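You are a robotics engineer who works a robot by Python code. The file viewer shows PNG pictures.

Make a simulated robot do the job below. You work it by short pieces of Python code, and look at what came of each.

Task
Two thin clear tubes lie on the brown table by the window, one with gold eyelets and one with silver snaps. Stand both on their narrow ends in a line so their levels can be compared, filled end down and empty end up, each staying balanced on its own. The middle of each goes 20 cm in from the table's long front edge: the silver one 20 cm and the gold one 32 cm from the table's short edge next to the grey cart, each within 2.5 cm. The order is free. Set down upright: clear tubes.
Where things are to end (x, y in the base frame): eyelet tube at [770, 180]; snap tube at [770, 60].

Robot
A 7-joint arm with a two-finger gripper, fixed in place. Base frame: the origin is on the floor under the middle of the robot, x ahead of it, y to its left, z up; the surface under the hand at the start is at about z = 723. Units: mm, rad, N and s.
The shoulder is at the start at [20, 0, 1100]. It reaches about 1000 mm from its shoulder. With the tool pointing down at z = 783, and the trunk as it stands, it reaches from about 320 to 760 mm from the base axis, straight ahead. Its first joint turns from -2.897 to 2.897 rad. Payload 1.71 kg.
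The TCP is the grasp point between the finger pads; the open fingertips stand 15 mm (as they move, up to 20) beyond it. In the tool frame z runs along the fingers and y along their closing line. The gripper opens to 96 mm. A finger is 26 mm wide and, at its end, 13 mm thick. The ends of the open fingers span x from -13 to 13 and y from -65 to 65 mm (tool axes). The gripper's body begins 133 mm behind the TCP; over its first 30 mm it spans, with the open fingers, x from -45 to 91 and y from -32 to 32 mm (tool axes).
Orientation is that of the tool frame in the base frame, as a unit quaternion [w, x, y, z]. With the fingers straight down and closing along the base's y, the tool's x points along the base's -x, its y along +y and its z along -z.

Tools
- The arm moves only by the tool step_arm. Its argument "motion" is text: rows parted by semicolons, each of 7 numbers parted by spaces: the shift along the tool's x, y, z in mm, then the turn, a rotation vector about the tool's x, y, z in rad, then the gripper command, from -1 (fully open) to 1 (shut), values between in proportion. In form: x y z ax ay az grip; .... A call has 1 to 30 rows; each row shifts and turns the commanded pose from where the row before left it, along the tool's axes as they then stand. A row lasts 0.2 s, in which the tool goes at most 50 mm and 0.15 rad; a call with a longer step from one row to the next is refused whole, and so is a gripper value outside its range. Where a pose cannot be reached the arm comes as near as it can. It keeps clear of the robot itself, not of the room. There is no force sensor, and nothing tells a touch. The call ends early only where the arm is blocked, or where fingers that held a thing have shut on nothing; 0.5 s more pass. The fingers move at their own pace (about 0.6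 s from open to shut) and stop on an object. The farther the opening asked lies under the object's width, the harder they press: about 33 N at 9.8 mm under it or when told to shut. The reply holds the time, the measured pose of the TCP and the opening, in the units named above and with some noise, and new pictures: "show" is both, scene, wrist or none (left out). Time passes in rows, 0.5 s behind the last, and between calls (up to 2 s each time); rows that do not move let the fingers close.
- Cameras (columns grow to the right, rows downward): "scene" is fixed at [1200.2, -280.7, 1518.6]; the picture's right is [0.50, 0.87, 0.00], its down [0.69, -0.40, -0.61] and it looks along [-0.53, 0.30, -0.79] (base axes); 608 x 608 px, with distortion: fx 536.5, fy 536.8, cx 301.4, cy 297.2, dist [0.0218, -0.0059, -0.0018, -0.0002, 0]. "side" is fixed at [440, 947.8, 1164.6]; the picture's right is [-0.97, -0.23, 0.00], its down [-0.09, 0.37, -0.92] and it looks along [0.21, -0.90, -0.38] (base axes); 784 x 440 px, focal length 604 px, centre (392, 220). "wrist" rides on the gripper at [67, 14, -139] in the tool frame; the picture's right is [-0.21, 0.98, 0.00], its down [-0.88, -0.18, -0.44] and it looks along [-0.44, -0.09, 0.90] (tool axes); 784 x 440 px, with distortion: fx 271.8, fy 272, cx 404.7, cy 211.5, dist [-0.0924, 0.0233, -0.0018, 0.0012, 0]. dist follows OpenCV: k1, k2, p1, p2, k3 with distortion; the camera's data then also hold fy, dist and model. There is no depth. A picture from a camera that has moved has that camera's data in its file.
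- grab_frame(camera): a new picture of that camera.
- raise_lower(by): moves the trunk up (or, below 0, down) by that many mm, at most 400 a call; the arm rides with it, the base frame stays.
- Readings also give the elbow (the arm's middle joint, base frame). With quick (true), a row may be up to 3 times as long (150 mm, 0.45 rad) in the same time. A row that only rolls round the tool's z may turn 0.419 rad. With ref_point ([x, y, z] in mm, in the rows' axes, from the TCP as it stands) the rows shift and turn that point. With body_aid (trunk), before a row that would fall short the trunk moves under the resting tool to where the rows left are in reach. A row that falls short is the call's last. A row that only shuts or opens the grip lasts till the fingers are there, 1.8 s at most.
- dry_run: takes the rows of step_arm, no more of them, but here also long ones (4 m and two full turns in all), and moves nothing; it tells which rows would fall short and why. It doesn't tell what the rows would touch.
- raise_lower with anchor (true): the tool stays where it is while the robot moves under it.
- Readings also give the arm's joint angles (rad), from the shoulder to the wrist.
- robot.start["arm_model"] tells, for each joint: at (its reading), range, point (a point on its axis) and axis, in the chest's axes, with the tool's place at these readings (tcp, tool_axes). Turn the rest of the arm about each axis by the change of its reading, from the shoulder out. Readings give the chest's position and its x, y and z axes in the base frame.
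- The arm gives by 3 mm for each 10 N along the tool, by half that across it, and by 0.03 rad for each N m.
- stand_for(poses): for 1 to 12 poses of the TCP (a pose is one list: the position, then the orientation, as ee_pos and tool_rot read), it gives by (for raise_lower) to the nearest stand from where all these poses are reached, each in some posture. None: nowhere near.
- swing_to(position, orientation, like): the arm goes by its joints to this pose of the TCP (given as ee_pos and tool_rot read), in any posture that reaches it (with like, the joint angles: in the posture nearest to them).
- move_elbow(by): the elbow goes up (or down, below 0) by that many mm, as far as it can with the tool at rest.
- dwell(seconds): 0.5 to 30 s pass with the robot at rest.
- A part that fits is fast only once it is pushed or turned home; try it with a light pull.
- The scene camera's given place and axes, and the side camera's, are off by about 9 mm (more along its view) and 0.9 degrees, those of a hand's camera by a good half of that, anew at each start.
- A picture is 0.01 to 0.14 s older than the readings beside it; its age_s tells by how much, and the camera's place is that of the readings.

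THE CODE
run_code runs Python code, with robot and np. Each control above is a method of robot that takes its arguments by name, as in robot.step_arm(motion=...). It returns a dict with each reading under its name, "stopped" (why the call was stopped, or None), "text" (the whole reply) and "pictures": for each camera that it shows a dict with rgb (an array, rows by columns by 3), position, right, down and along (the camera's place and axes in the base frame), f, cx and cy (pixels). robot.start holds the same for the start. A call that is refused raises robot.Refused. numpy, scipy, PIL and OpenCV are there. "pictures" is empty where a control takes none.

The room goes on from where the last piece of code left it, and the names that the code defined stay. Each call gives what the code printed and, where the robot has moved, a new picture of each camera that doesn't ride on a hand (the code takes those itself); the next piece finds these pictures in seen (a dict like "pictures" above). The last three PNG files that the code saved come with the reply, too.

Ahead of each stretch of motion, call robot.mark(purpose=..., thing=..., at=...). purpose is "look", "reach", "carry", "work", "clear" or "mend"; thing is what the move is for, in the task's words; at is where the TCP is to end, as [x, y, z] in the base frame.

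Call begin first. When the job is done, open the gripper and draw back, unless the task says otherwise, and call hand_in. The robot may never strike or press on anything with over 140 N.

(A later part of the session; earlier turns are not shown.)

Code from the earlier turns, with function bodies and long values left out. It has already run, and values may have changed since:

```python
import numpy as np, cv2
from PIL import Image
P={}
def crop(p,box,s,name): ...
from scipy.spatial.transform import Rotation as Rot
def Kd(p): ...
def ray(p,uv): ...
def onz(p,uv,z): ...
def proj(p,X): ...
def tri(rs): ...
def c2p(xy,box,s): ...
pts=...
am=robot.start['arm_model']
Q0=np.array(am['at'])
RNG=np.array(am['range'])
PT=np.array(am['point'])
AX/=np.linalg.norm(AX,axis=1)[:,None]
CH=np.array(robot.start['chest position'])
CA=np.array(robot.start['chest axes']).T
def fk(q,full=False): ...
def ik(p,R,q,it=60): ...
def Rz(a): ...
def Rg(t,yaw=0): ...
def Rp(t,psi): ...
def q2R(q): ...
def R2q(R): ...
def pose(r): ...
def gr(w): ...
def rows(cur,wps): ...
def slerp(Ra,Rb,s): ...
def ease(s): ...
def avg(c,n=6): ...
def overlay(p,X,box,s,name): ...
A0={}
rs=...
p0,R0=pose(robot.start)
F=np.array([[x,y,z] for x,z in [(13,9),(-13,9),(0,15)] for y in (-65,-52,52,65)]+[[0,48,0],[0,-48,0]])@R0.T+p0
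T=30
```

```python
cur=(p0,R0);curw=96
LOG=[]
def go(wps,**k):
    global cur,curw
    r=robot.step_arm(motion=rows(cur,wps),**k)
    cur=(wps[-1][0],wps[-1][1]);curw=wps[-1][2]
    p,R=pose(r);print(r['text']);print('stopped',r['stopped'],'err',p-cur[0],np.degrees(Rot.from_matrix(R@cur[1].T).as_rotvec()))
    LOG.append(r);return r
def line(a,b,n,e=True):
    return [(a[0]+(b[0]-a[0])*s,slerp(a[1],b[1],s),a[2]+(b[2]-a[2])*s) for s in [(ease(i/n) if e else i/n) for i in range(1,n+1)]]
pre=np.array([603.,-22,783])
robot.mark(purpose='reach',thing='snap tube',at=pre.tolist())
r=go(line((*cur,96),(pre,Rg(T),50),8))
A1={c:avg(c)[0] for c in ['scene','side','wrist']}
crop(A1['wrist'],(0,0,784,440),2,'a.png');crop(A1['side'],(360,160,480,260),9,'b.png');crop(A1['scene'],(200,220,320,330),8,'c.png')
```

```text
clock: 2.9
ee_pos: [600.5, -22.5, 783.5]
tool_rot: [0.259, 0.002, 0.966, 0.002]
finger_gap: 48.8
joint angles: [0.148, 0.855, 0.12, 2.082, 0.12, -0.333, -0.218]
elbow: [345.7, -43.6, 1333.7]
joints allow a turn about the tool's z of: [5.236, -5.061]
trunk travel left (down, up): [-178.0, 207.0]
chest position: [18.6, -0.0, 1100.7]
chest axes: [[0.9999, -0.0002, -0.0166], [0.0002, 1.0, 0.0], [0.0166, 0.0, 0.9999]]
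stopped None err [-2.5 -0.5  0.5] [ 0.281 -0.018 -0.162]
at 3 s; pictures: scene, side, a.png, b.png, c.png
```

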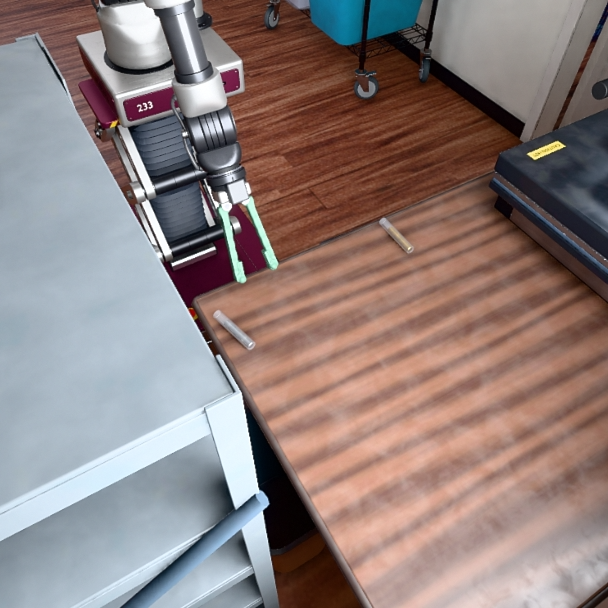

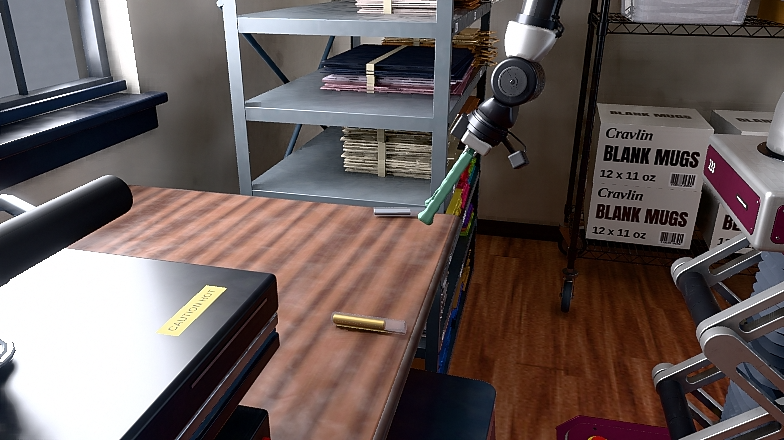

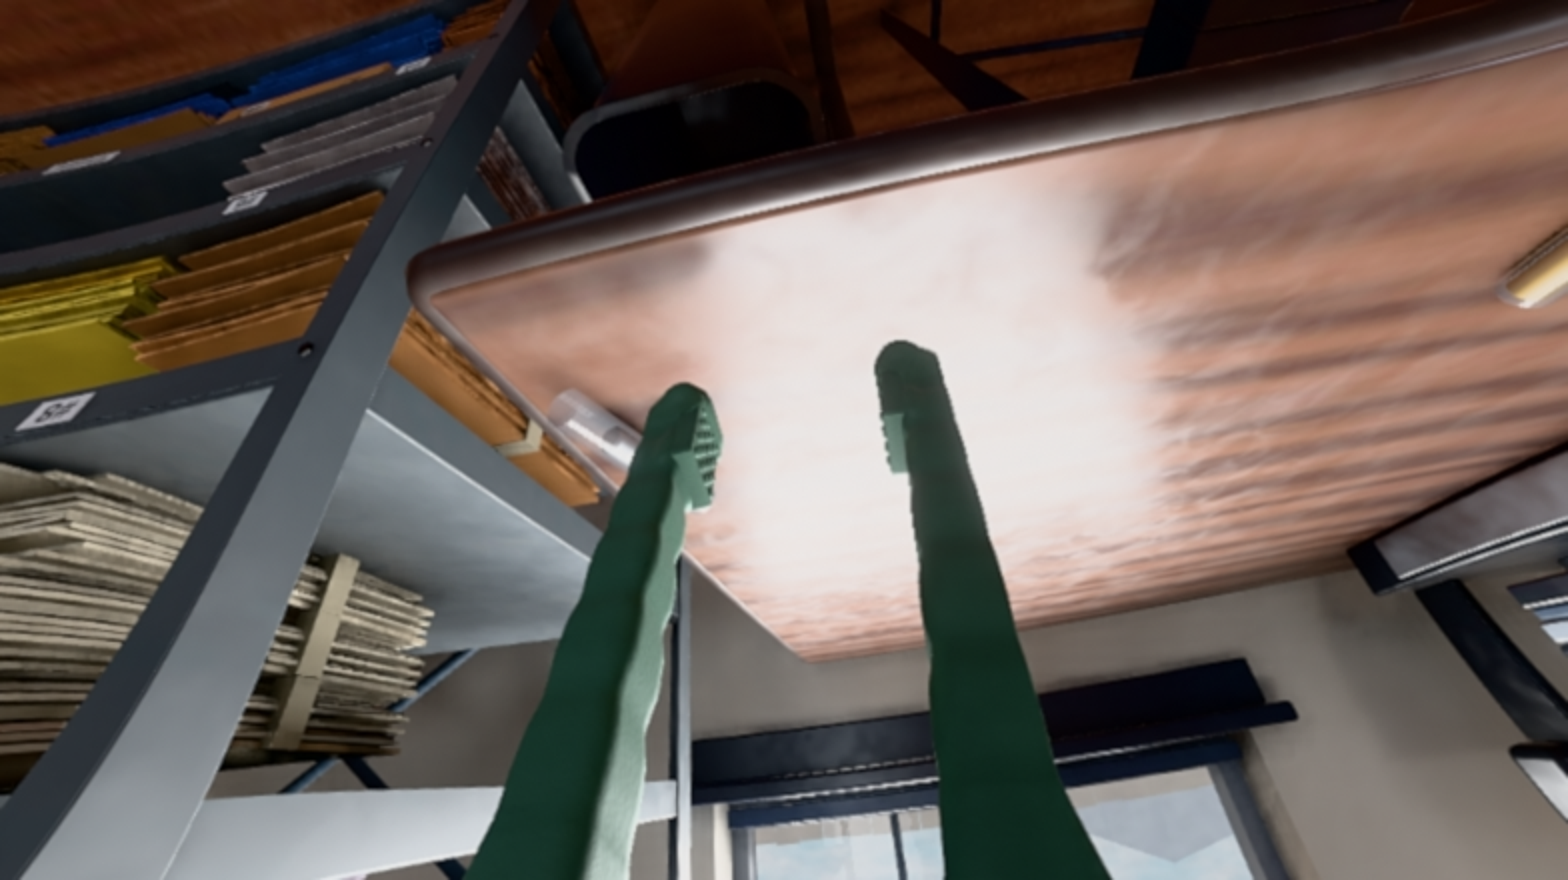

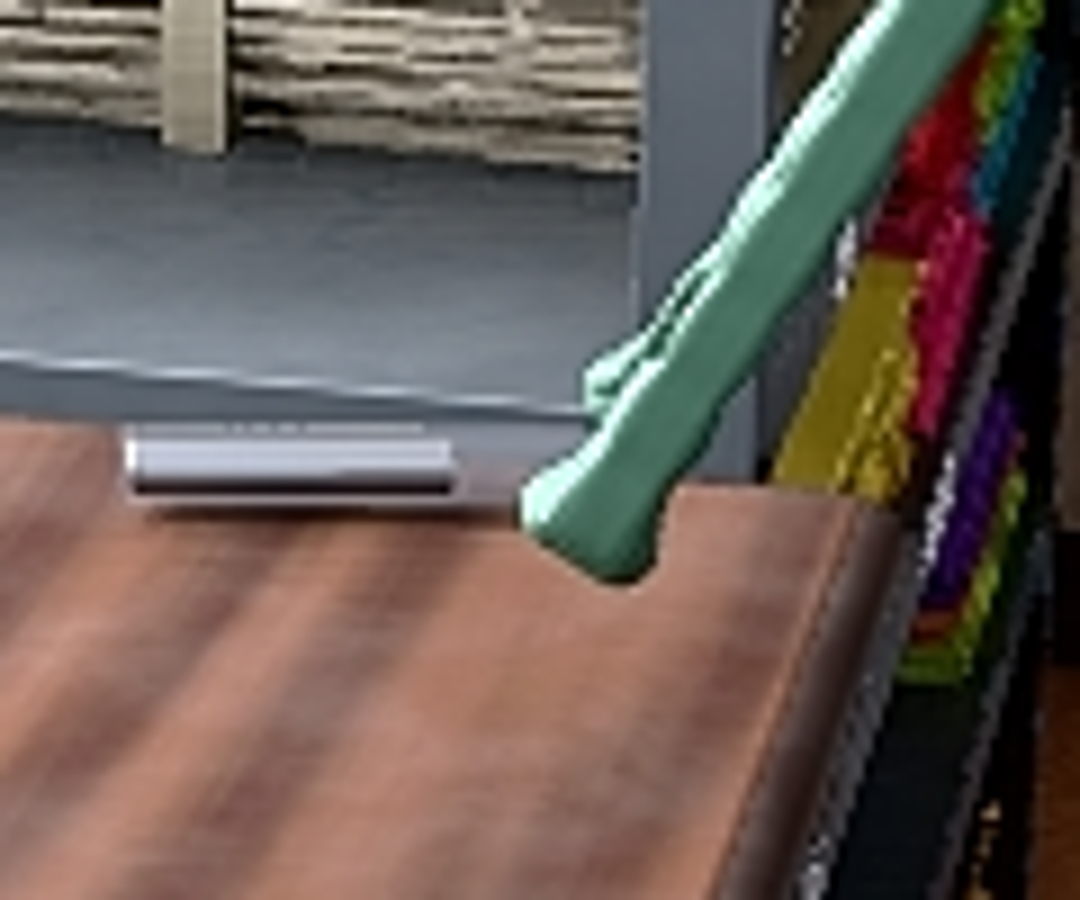

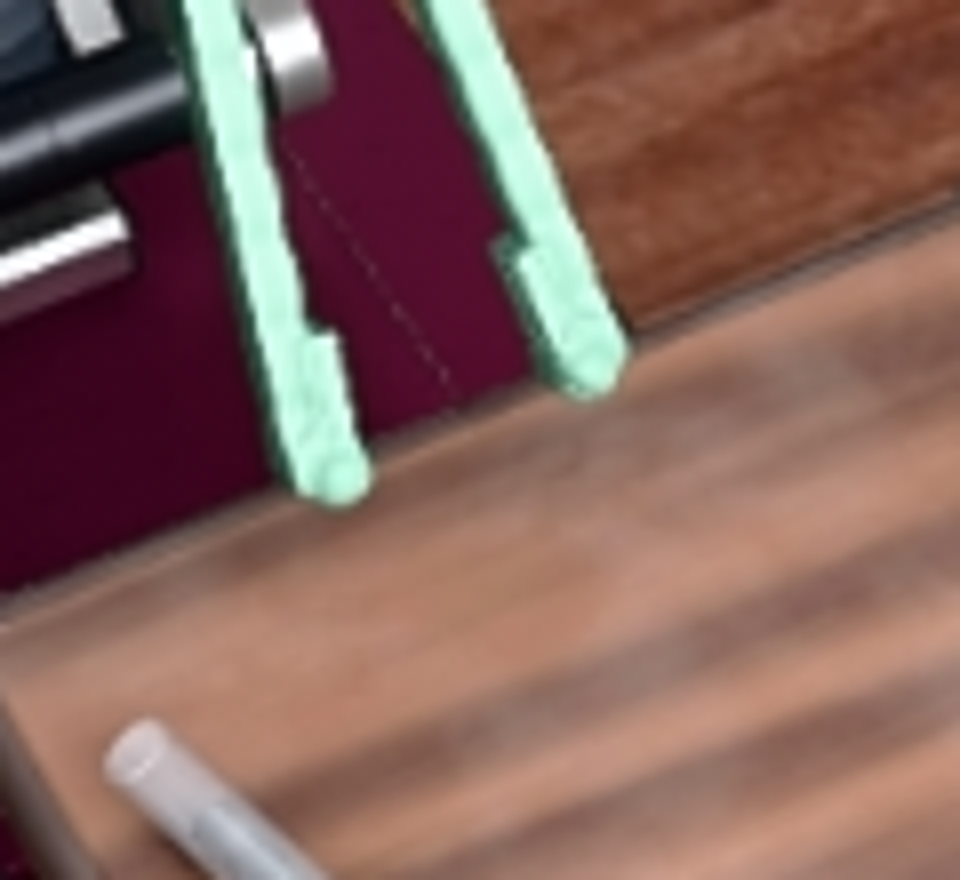

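```python
A2={c:avg(c,3)[0] for c in ['scene','side','wrist']}
box=(190,285,290,375)
a=Image.fromarray(A1['scene']['rgb']).crop(box).resize((800,720),Image.BICUBIC);b=Image.fromarray(A2['scene']['rgb']).crop(box).resize((800,720),Image.BICUBIC)
Image.fromarray(np.hstack([np.array(a),np.array(b)])).save('a.png')
crop(A2['wrist'],(180,110,480,310),5,'b.png')
crop(A2['scene'],(0,0,400,608),2,'c.png')
print(A2['wrist']['position'],A1['wrist']['position'])
```

```text
[472.6  -6.6 870.4] [472.6  -6.6 870.4]
at 3 s; pictures: a.png, b.png, c.png
```

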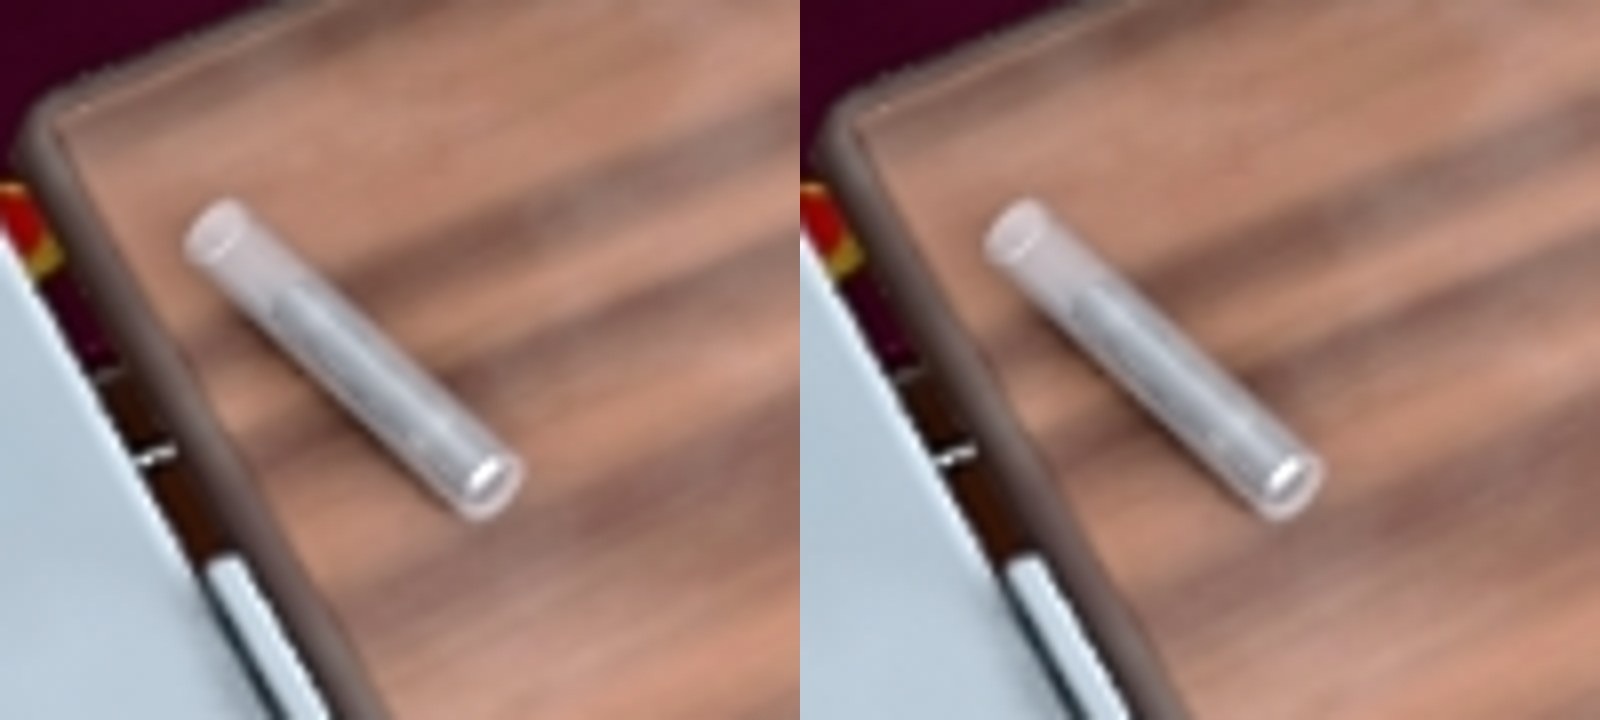

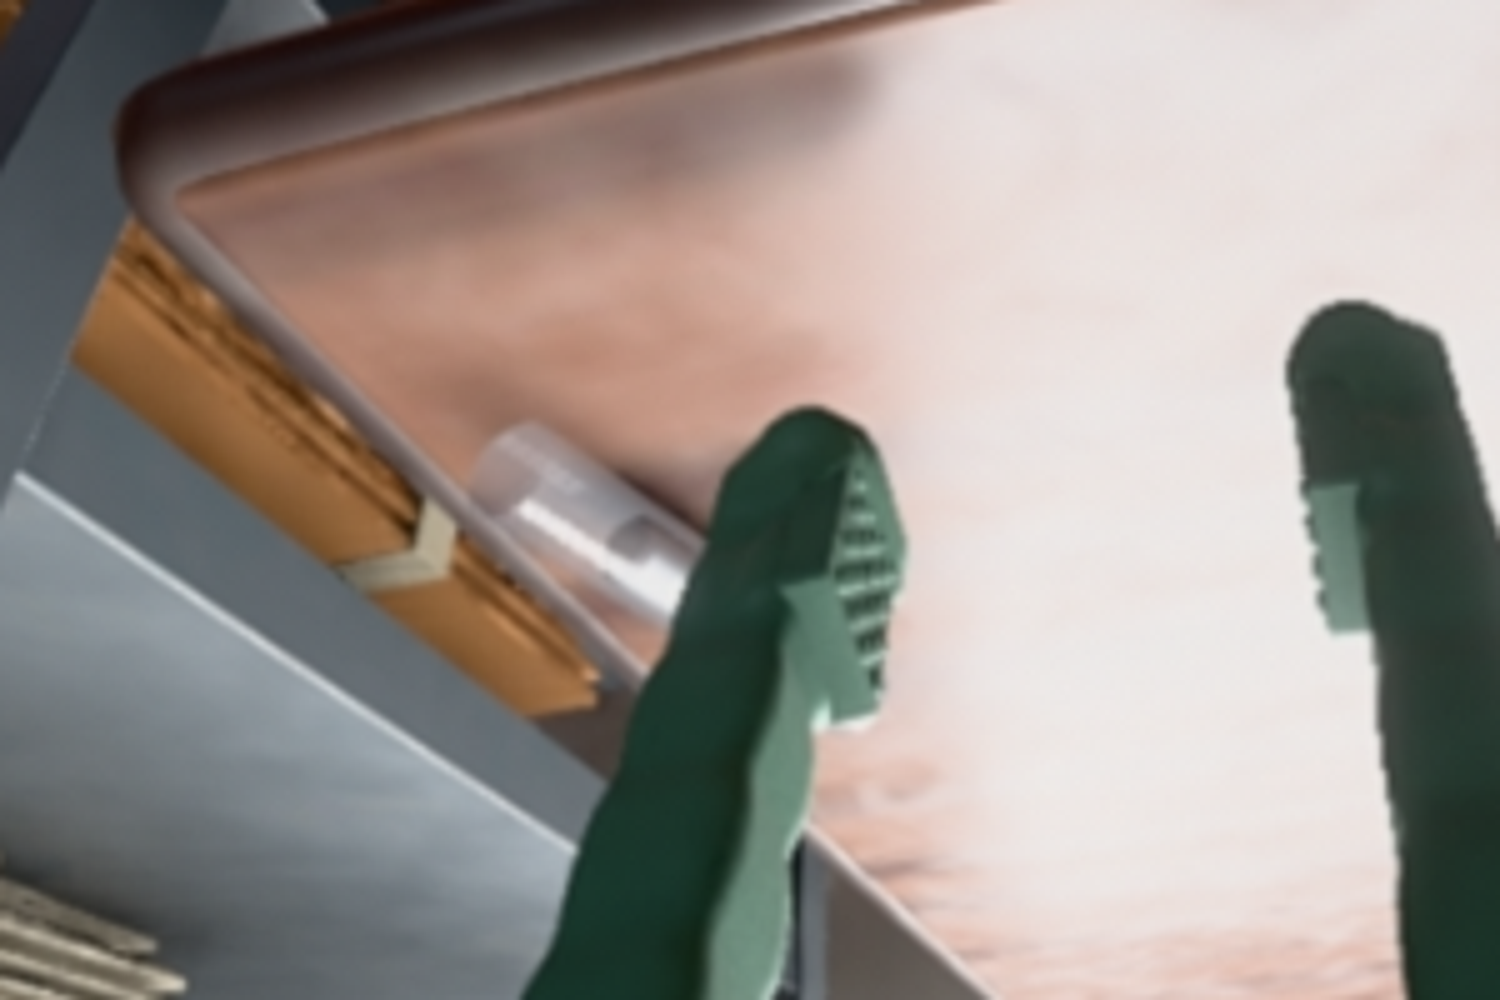

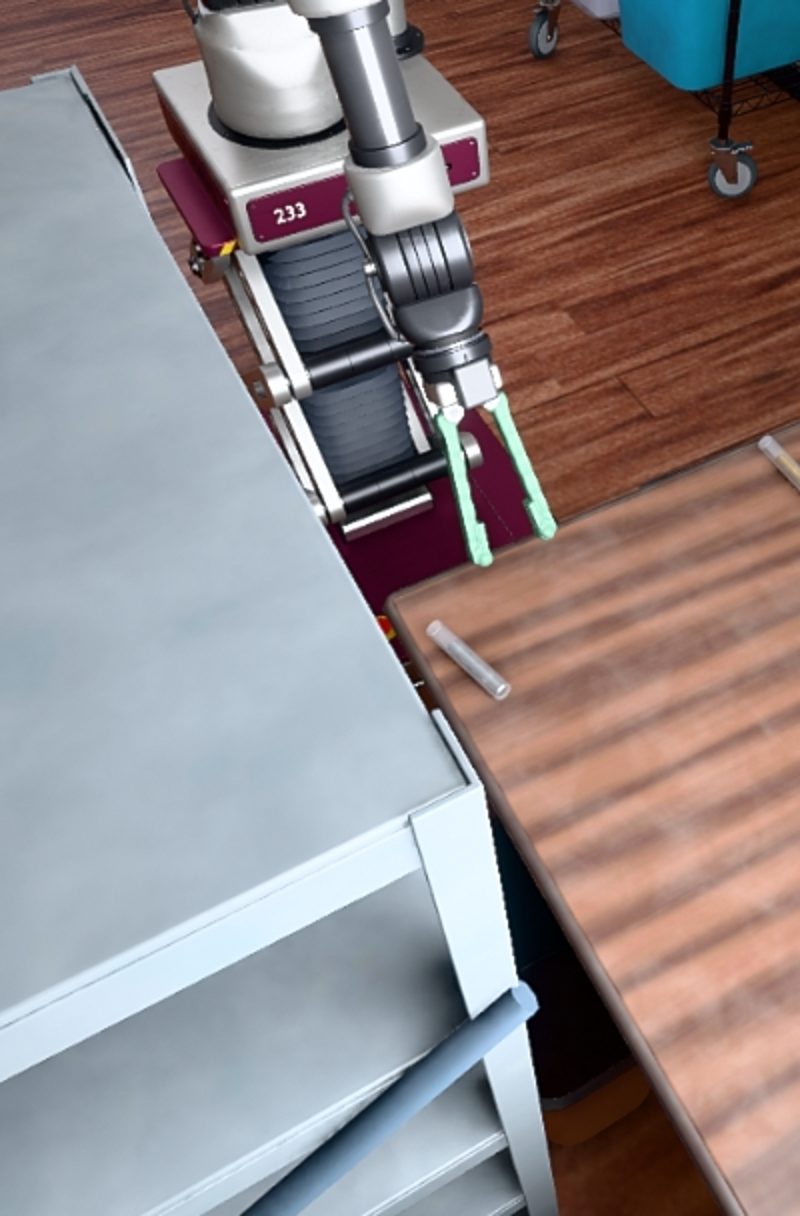

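```python
crop(A2['wrist'],(0,0,400,440),3,'a.png');crop(A0['wrist'],(0,100,440,440),3,'b.png');crop(A2['side'],(400,0,580,240),5,'c.png')
w1=A2['wrist'];w0=A0['wrist'];sc=A2['scene'];sd=A2['side']
cn={'w1':c2p((175,193),(180,110),5),'w0':c2p((185,297),(260,60),4),'sc':c2p((57,127),(190,285),8),'sd':c2p((922,90),(300,200),6)}
print('corner',onz(w1,cn['w1'],723),onz(w0,cn['w0'],723),onz(sc,cn['sc'],723),onz(sd,cn['sd'],723),tri([ray(w1,cn['w1']),ray(w0,cn['w0'])]))
print('S empty',onz(w1,c2p((515,470),(180,110),5),731.5),onz(sc,c2p((215,230),(190,285),8),731.5),'full',onz(sc,c2p((490,487),(190,285),8),731.5))
print('gold full',tri([ray(w1,c2p((1515,293),(0,0),2)),ray(w0,c2p((1249,306),(0,0),2))]))
print('far corner',tri([ray(w1,c2p((805,660),(0,0),2)),ray(w0,c2p((817,828),(0,0),2))]))
print('press',tri([ray(w1,c2p((1347,551),(0,0),2)),ray(w0,c2p((1392,682),(0,0),2))]))
def plan(rs):
    return tri([(o*[1,1,0],v*[1,1,0]/np.linalg.norm(v[:2])) for o,v in rs])
print('post far edge',plan([ray(w1,(184,204)),ray(sd,(431,180))]),plan([ray(w1,(184,204)),ray(w0,(181,261))]))
```

```text
corner [ 571.644 -140.94   723.   ] [ 568.06  -140.558  723.   ] [ 579.858 -148.325  723.   ] [ 577.47  -151.839  723.   ] (array([ 568.299, -138.074,  727.193]), [1.0, 1.0])
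S empty [ 632.422 -123.633  731.5  ] [ 631.274 -130.415  731.5  ] full [ 723.573 -107.368  731.5  ]
gold full (array([679.185, 289.342, 733.641]), [0.4, 0.4])
far corner (array([1305.856, -149.909,  716.631]), [0.2, 0.2])
press (array([1150.488,  527.338,  731.917]), [0.2, 0.2])
post far edge (array([ 638.077, -240.668,    0.   ]), [0.0, 0.0]) (array([ 634.217, -235.207,    0.   ]), [0.0, 0.0])
at 3 s; pictures: a.png, b.png, c.png
```

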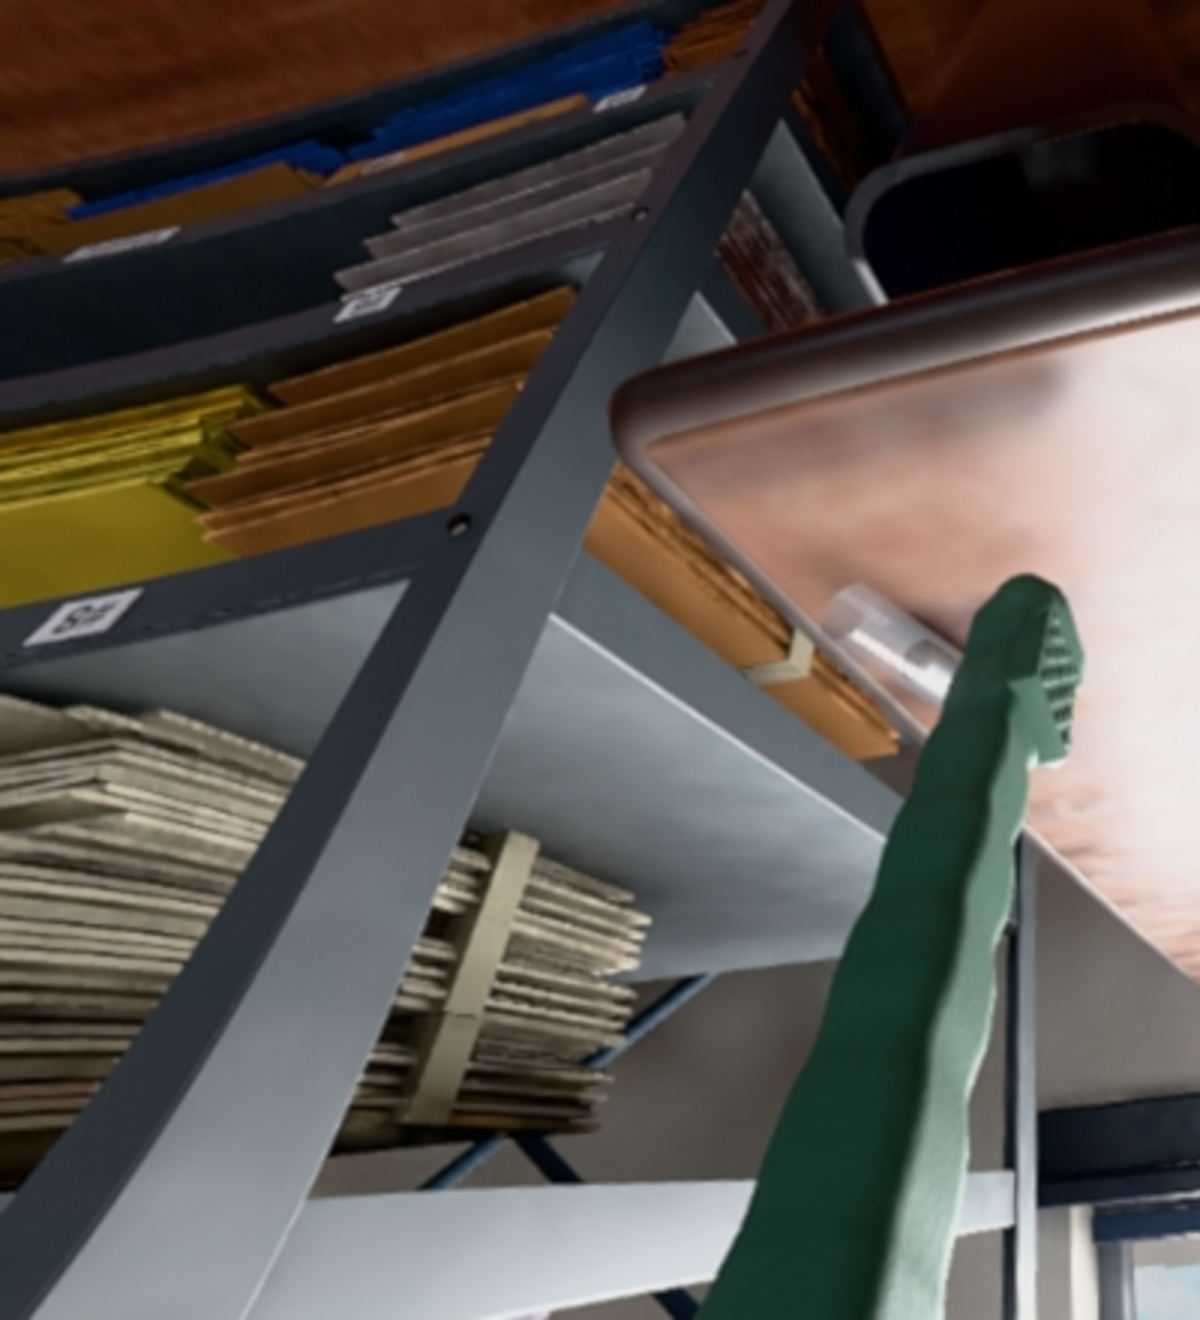

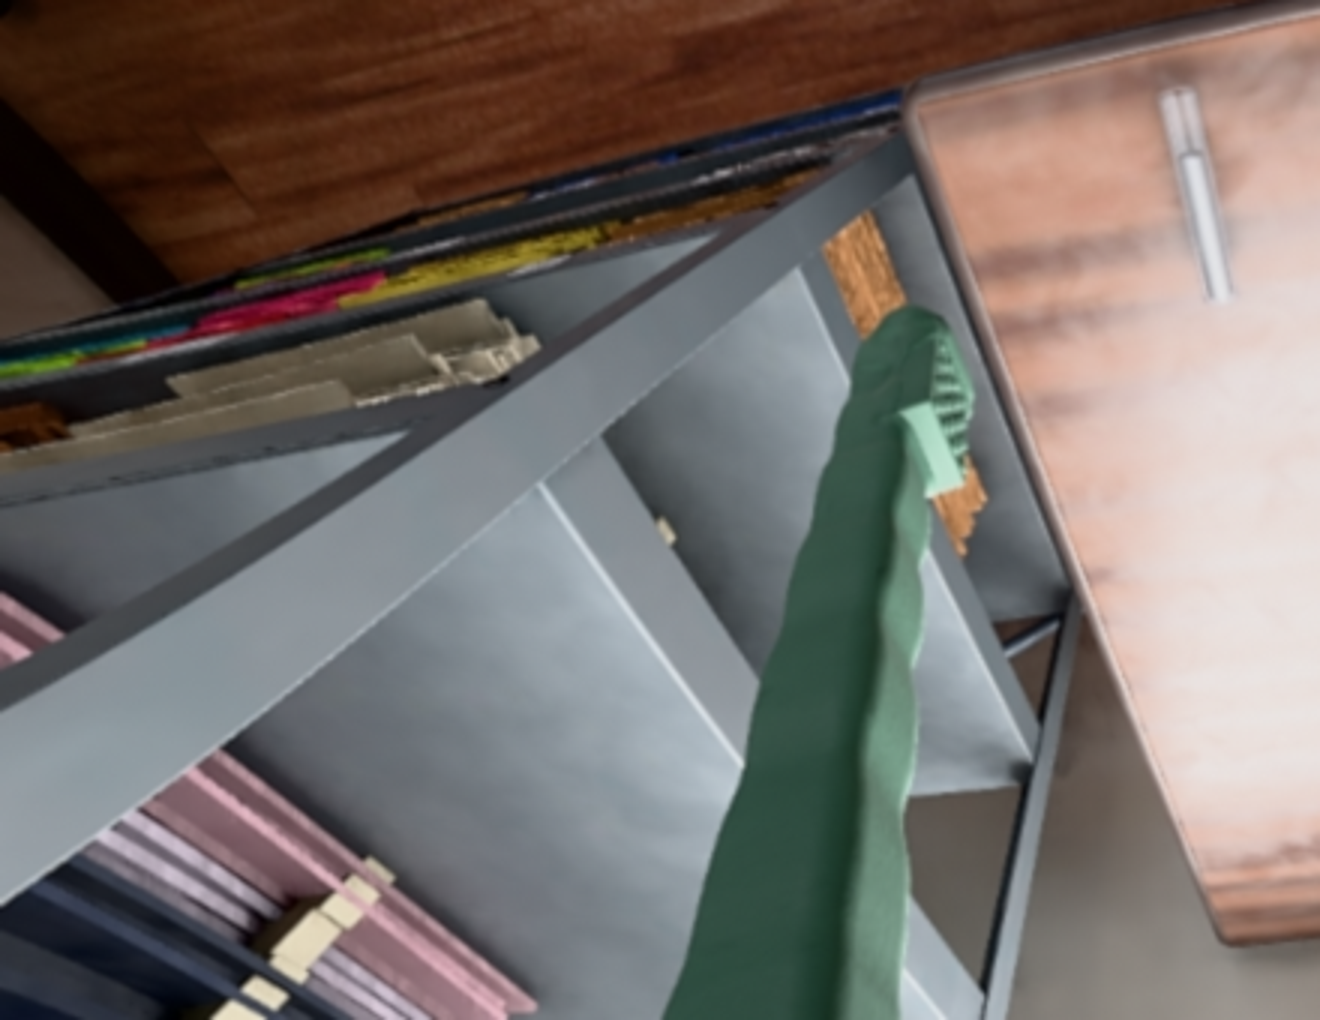

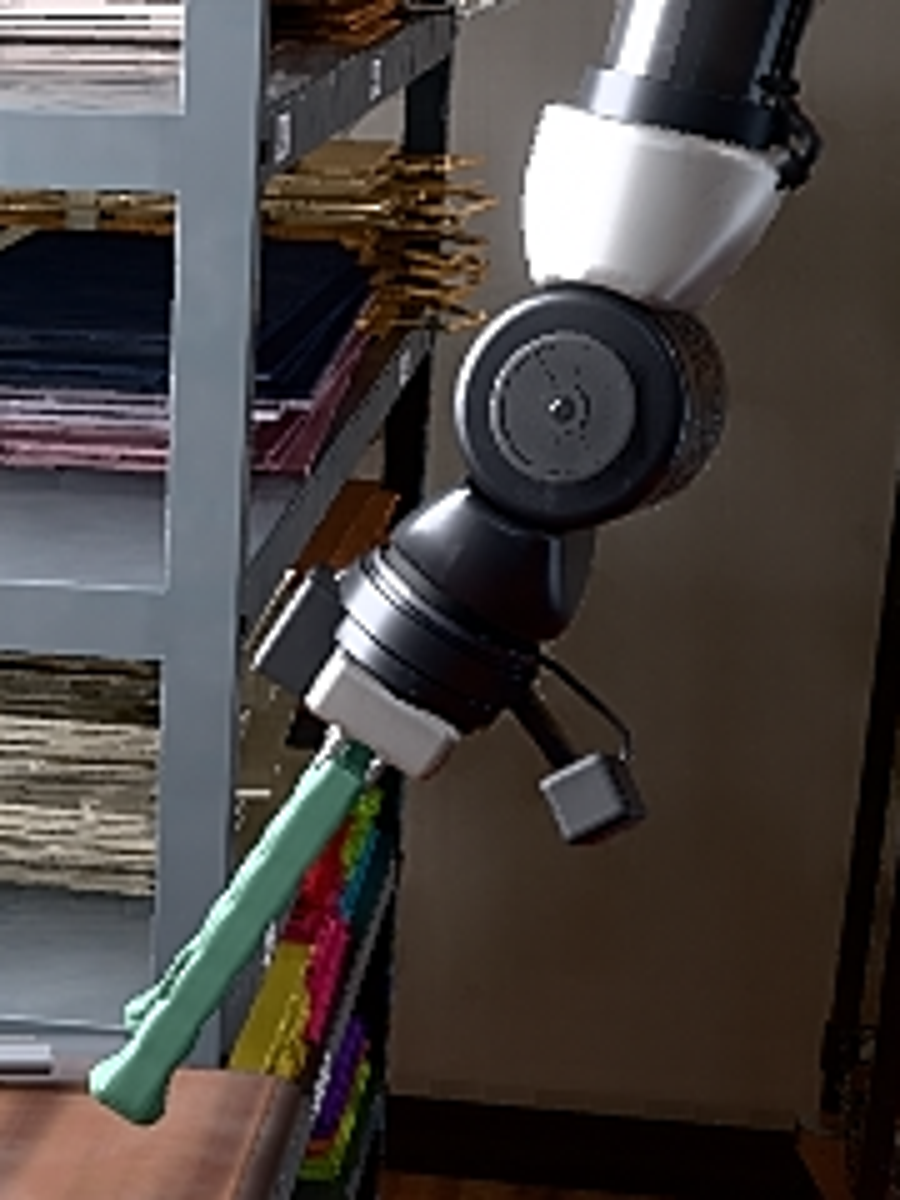

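```python
G=np.array([661.,-112.5,746]);RG=Rg(T,14)
pre=G-35*RG[:,2]
w=line((*cur,50),(pre,RG,50),6)
print(robot.dry_run(motion=rows(cur,w+[(G,RG,50)]))['text'])
robot.mark(purpose='reach',thing='snap tube',at=pre.tolist())
r=go(w)
A3={c:avg(c)[0] for c in ['scene','side','wrist']}
crop(A3['wrist'],(280,100,520,300),6,'a.png');crop(A3['side'],(350,150,470,250),9,'b.png');crop(A3['scene'],(180,260,300,370),8,'c.png')
```

```text
every row is in reach
clock: 5.1
ee_pos: [642.0, -114.4, 777.9]
tool_rot: [0.258, -0.118, 0.958, 0.032]
finger_gap: 48.8
joint angles: [0.564, 0.97, 0.365, 1.843, -0.262, -0.086, -0.4]
elbow: [326.3, -174.3, 1297.9]
joints allow a turn about the tool's z of: [5.76, -4.014]
trunk travel left (down, up): [-178.0, 207.0]
chest position: [18.7, -0.0, 1100.7]
chest axes: [[0.9999, -0.0001, -0.0166], [0.0001, 1.0, 0.0], [0.0166, 0.0, 0.9999]]
stopped None err [-2.02   2.334  1.589] [ 0.06  -0.138  0.05 ]
at 5 s; pictures: scene, side, a.png, b.png, c.png
```

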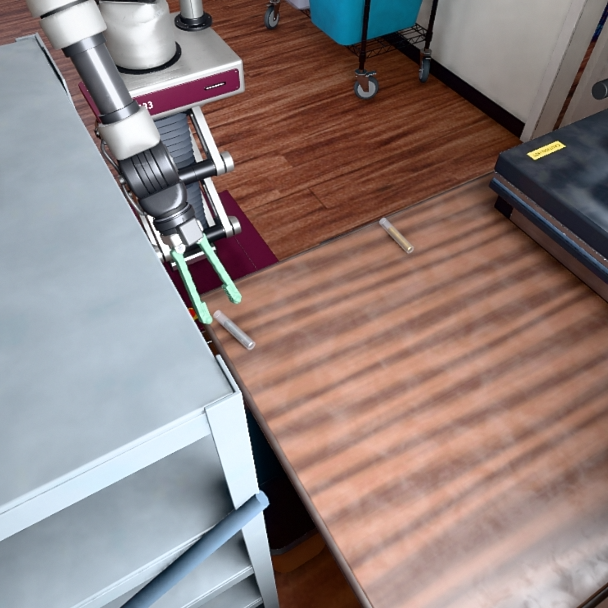

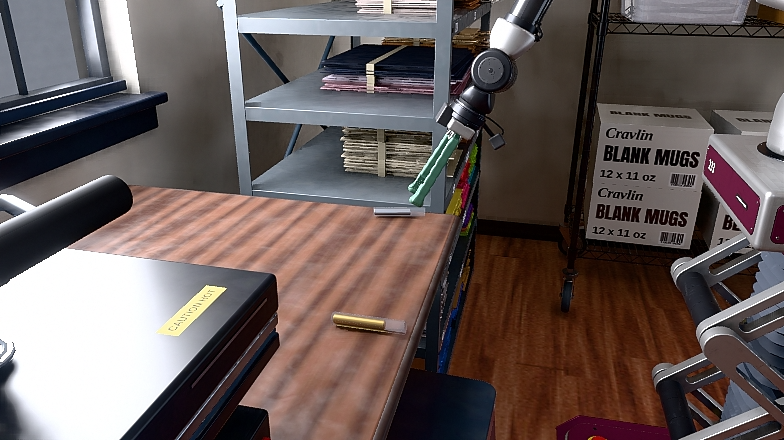

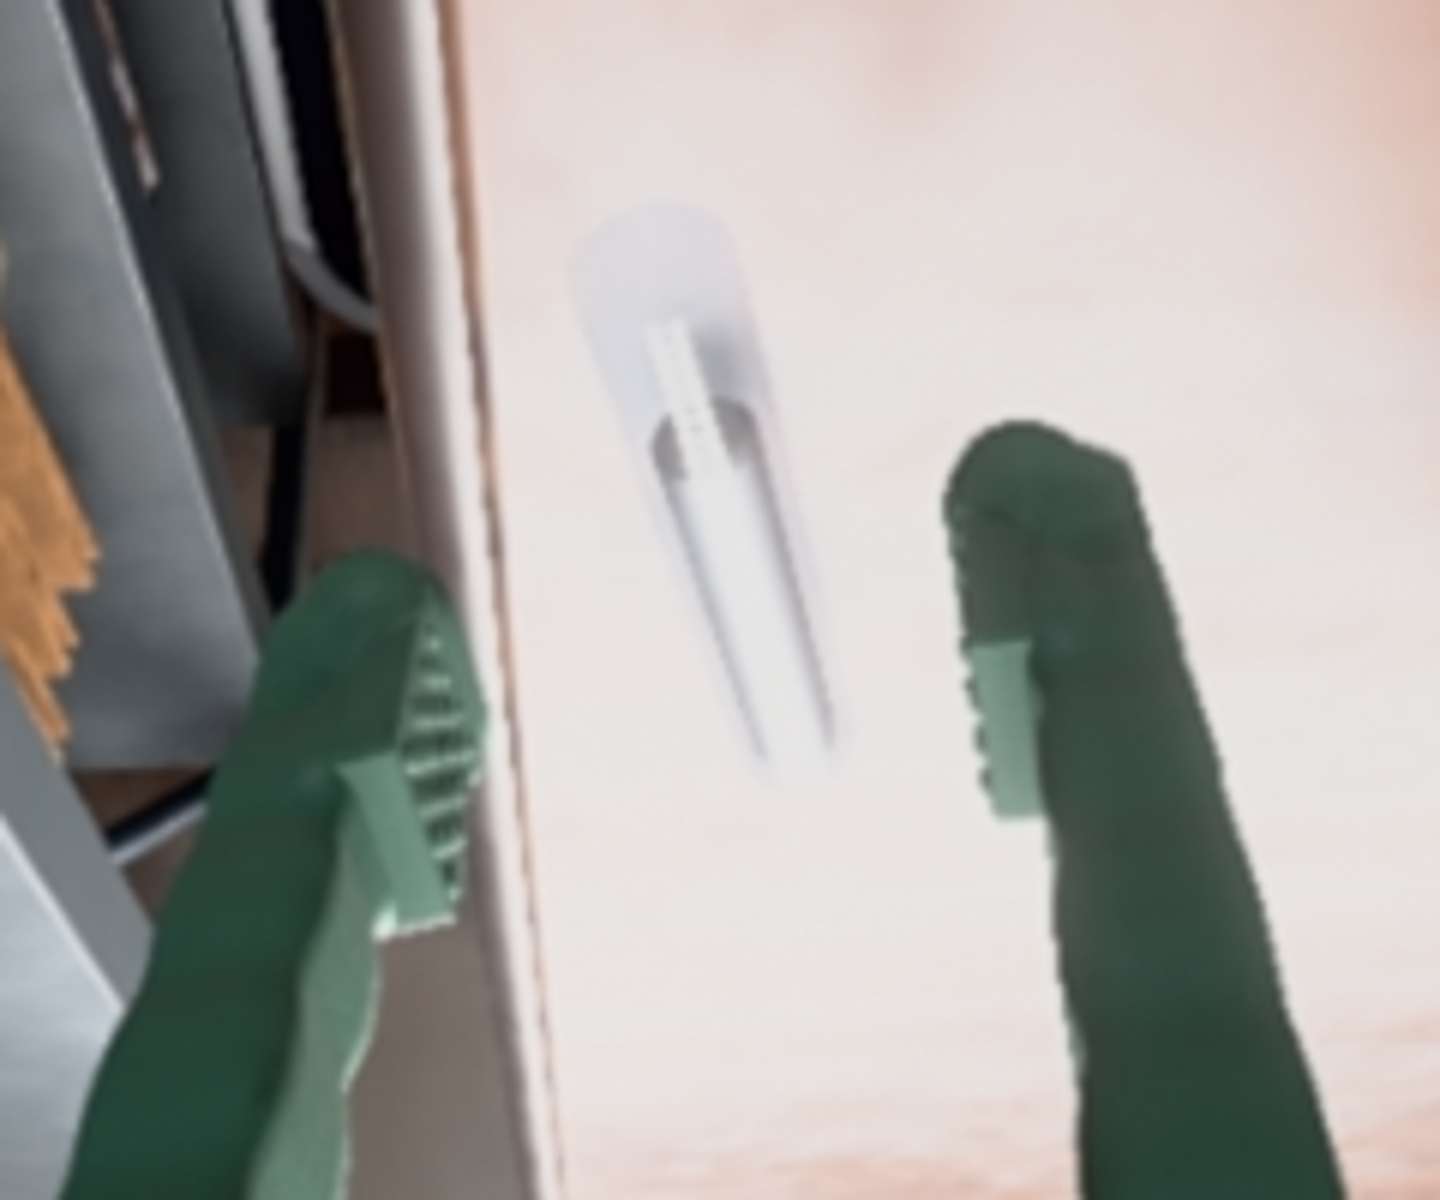

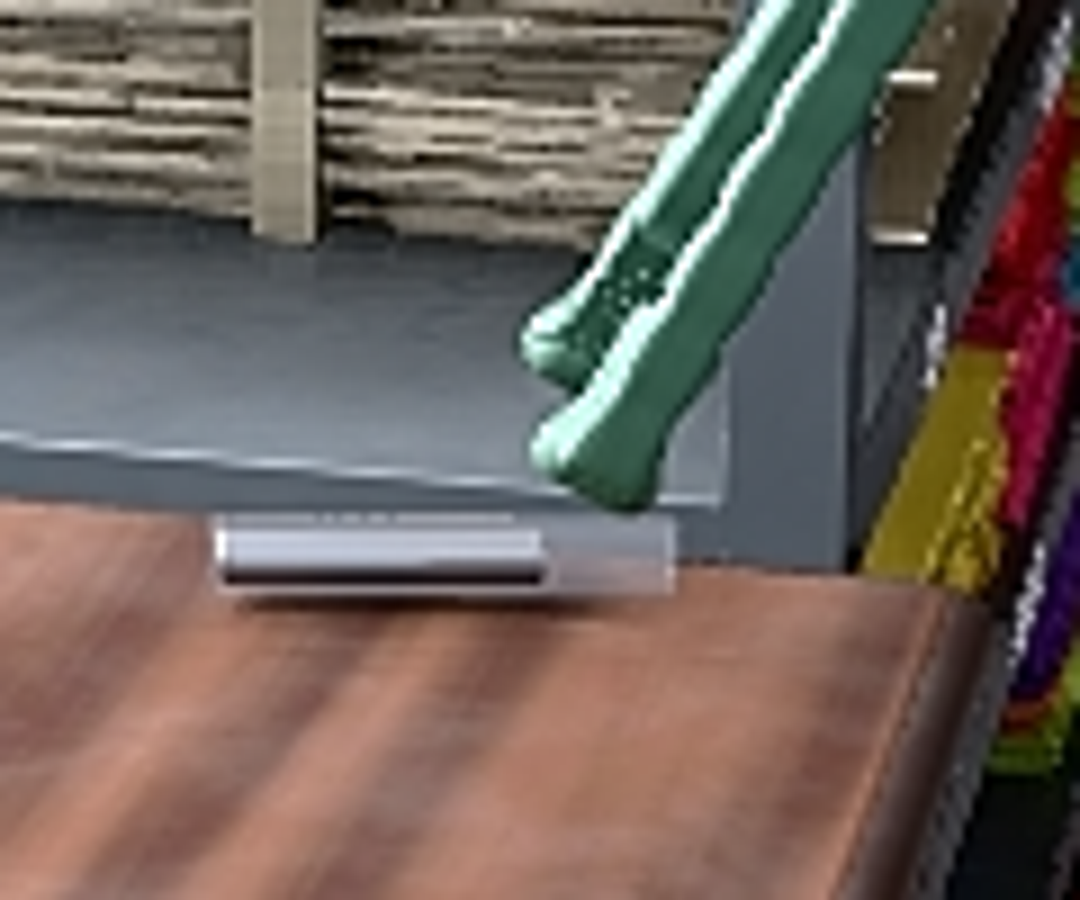

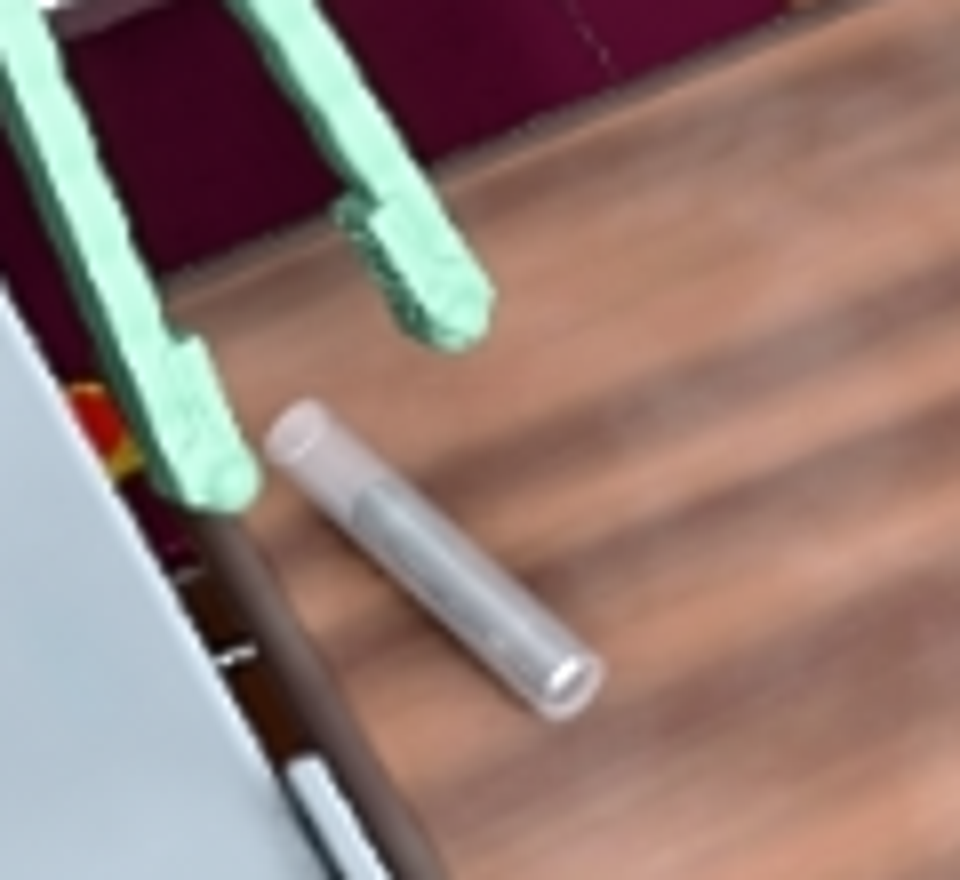

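```python
w3=A3['wrist']
crop(w3,(0,0,784,440),2,'a.png')
crop(w3,(240,0,440,160),7,'b.png')
g=w3['rgb'][120:245,355:440].astype(float)
d=g[...,0]-g[...,2]; d=np.clip((d-d.min())/(np.percentile(d,90)-d.min()),0,1)*255
Image.fromarray(d.astype(np.uint8)).resize((850,1250),Image.BICUBIC).save('c.png')
for r_,p_ in ((robot.start,w0),(LOG[0],w1),(LOG[1],w3)):
    p,R=pose(r_);print(R.T@(p_['position']-p),R.T@p_['right'],R.T@p_['along'])
```

```text
[  68.678   13.922 -139.191] [-0.206  0.978 -0.002] [-0.436 -0.091  0.895]
[  67.349   15.964 -139.184] [-0.203  0.979 -0.   ] [-0.435 -0.09   0.896]
[  66.55   13.99 -139.95] [-0.206  0.979 -0.001] [-0.434 -0.09   0.897]
at 5 s; pictures: a.png, b.png, c.png
```

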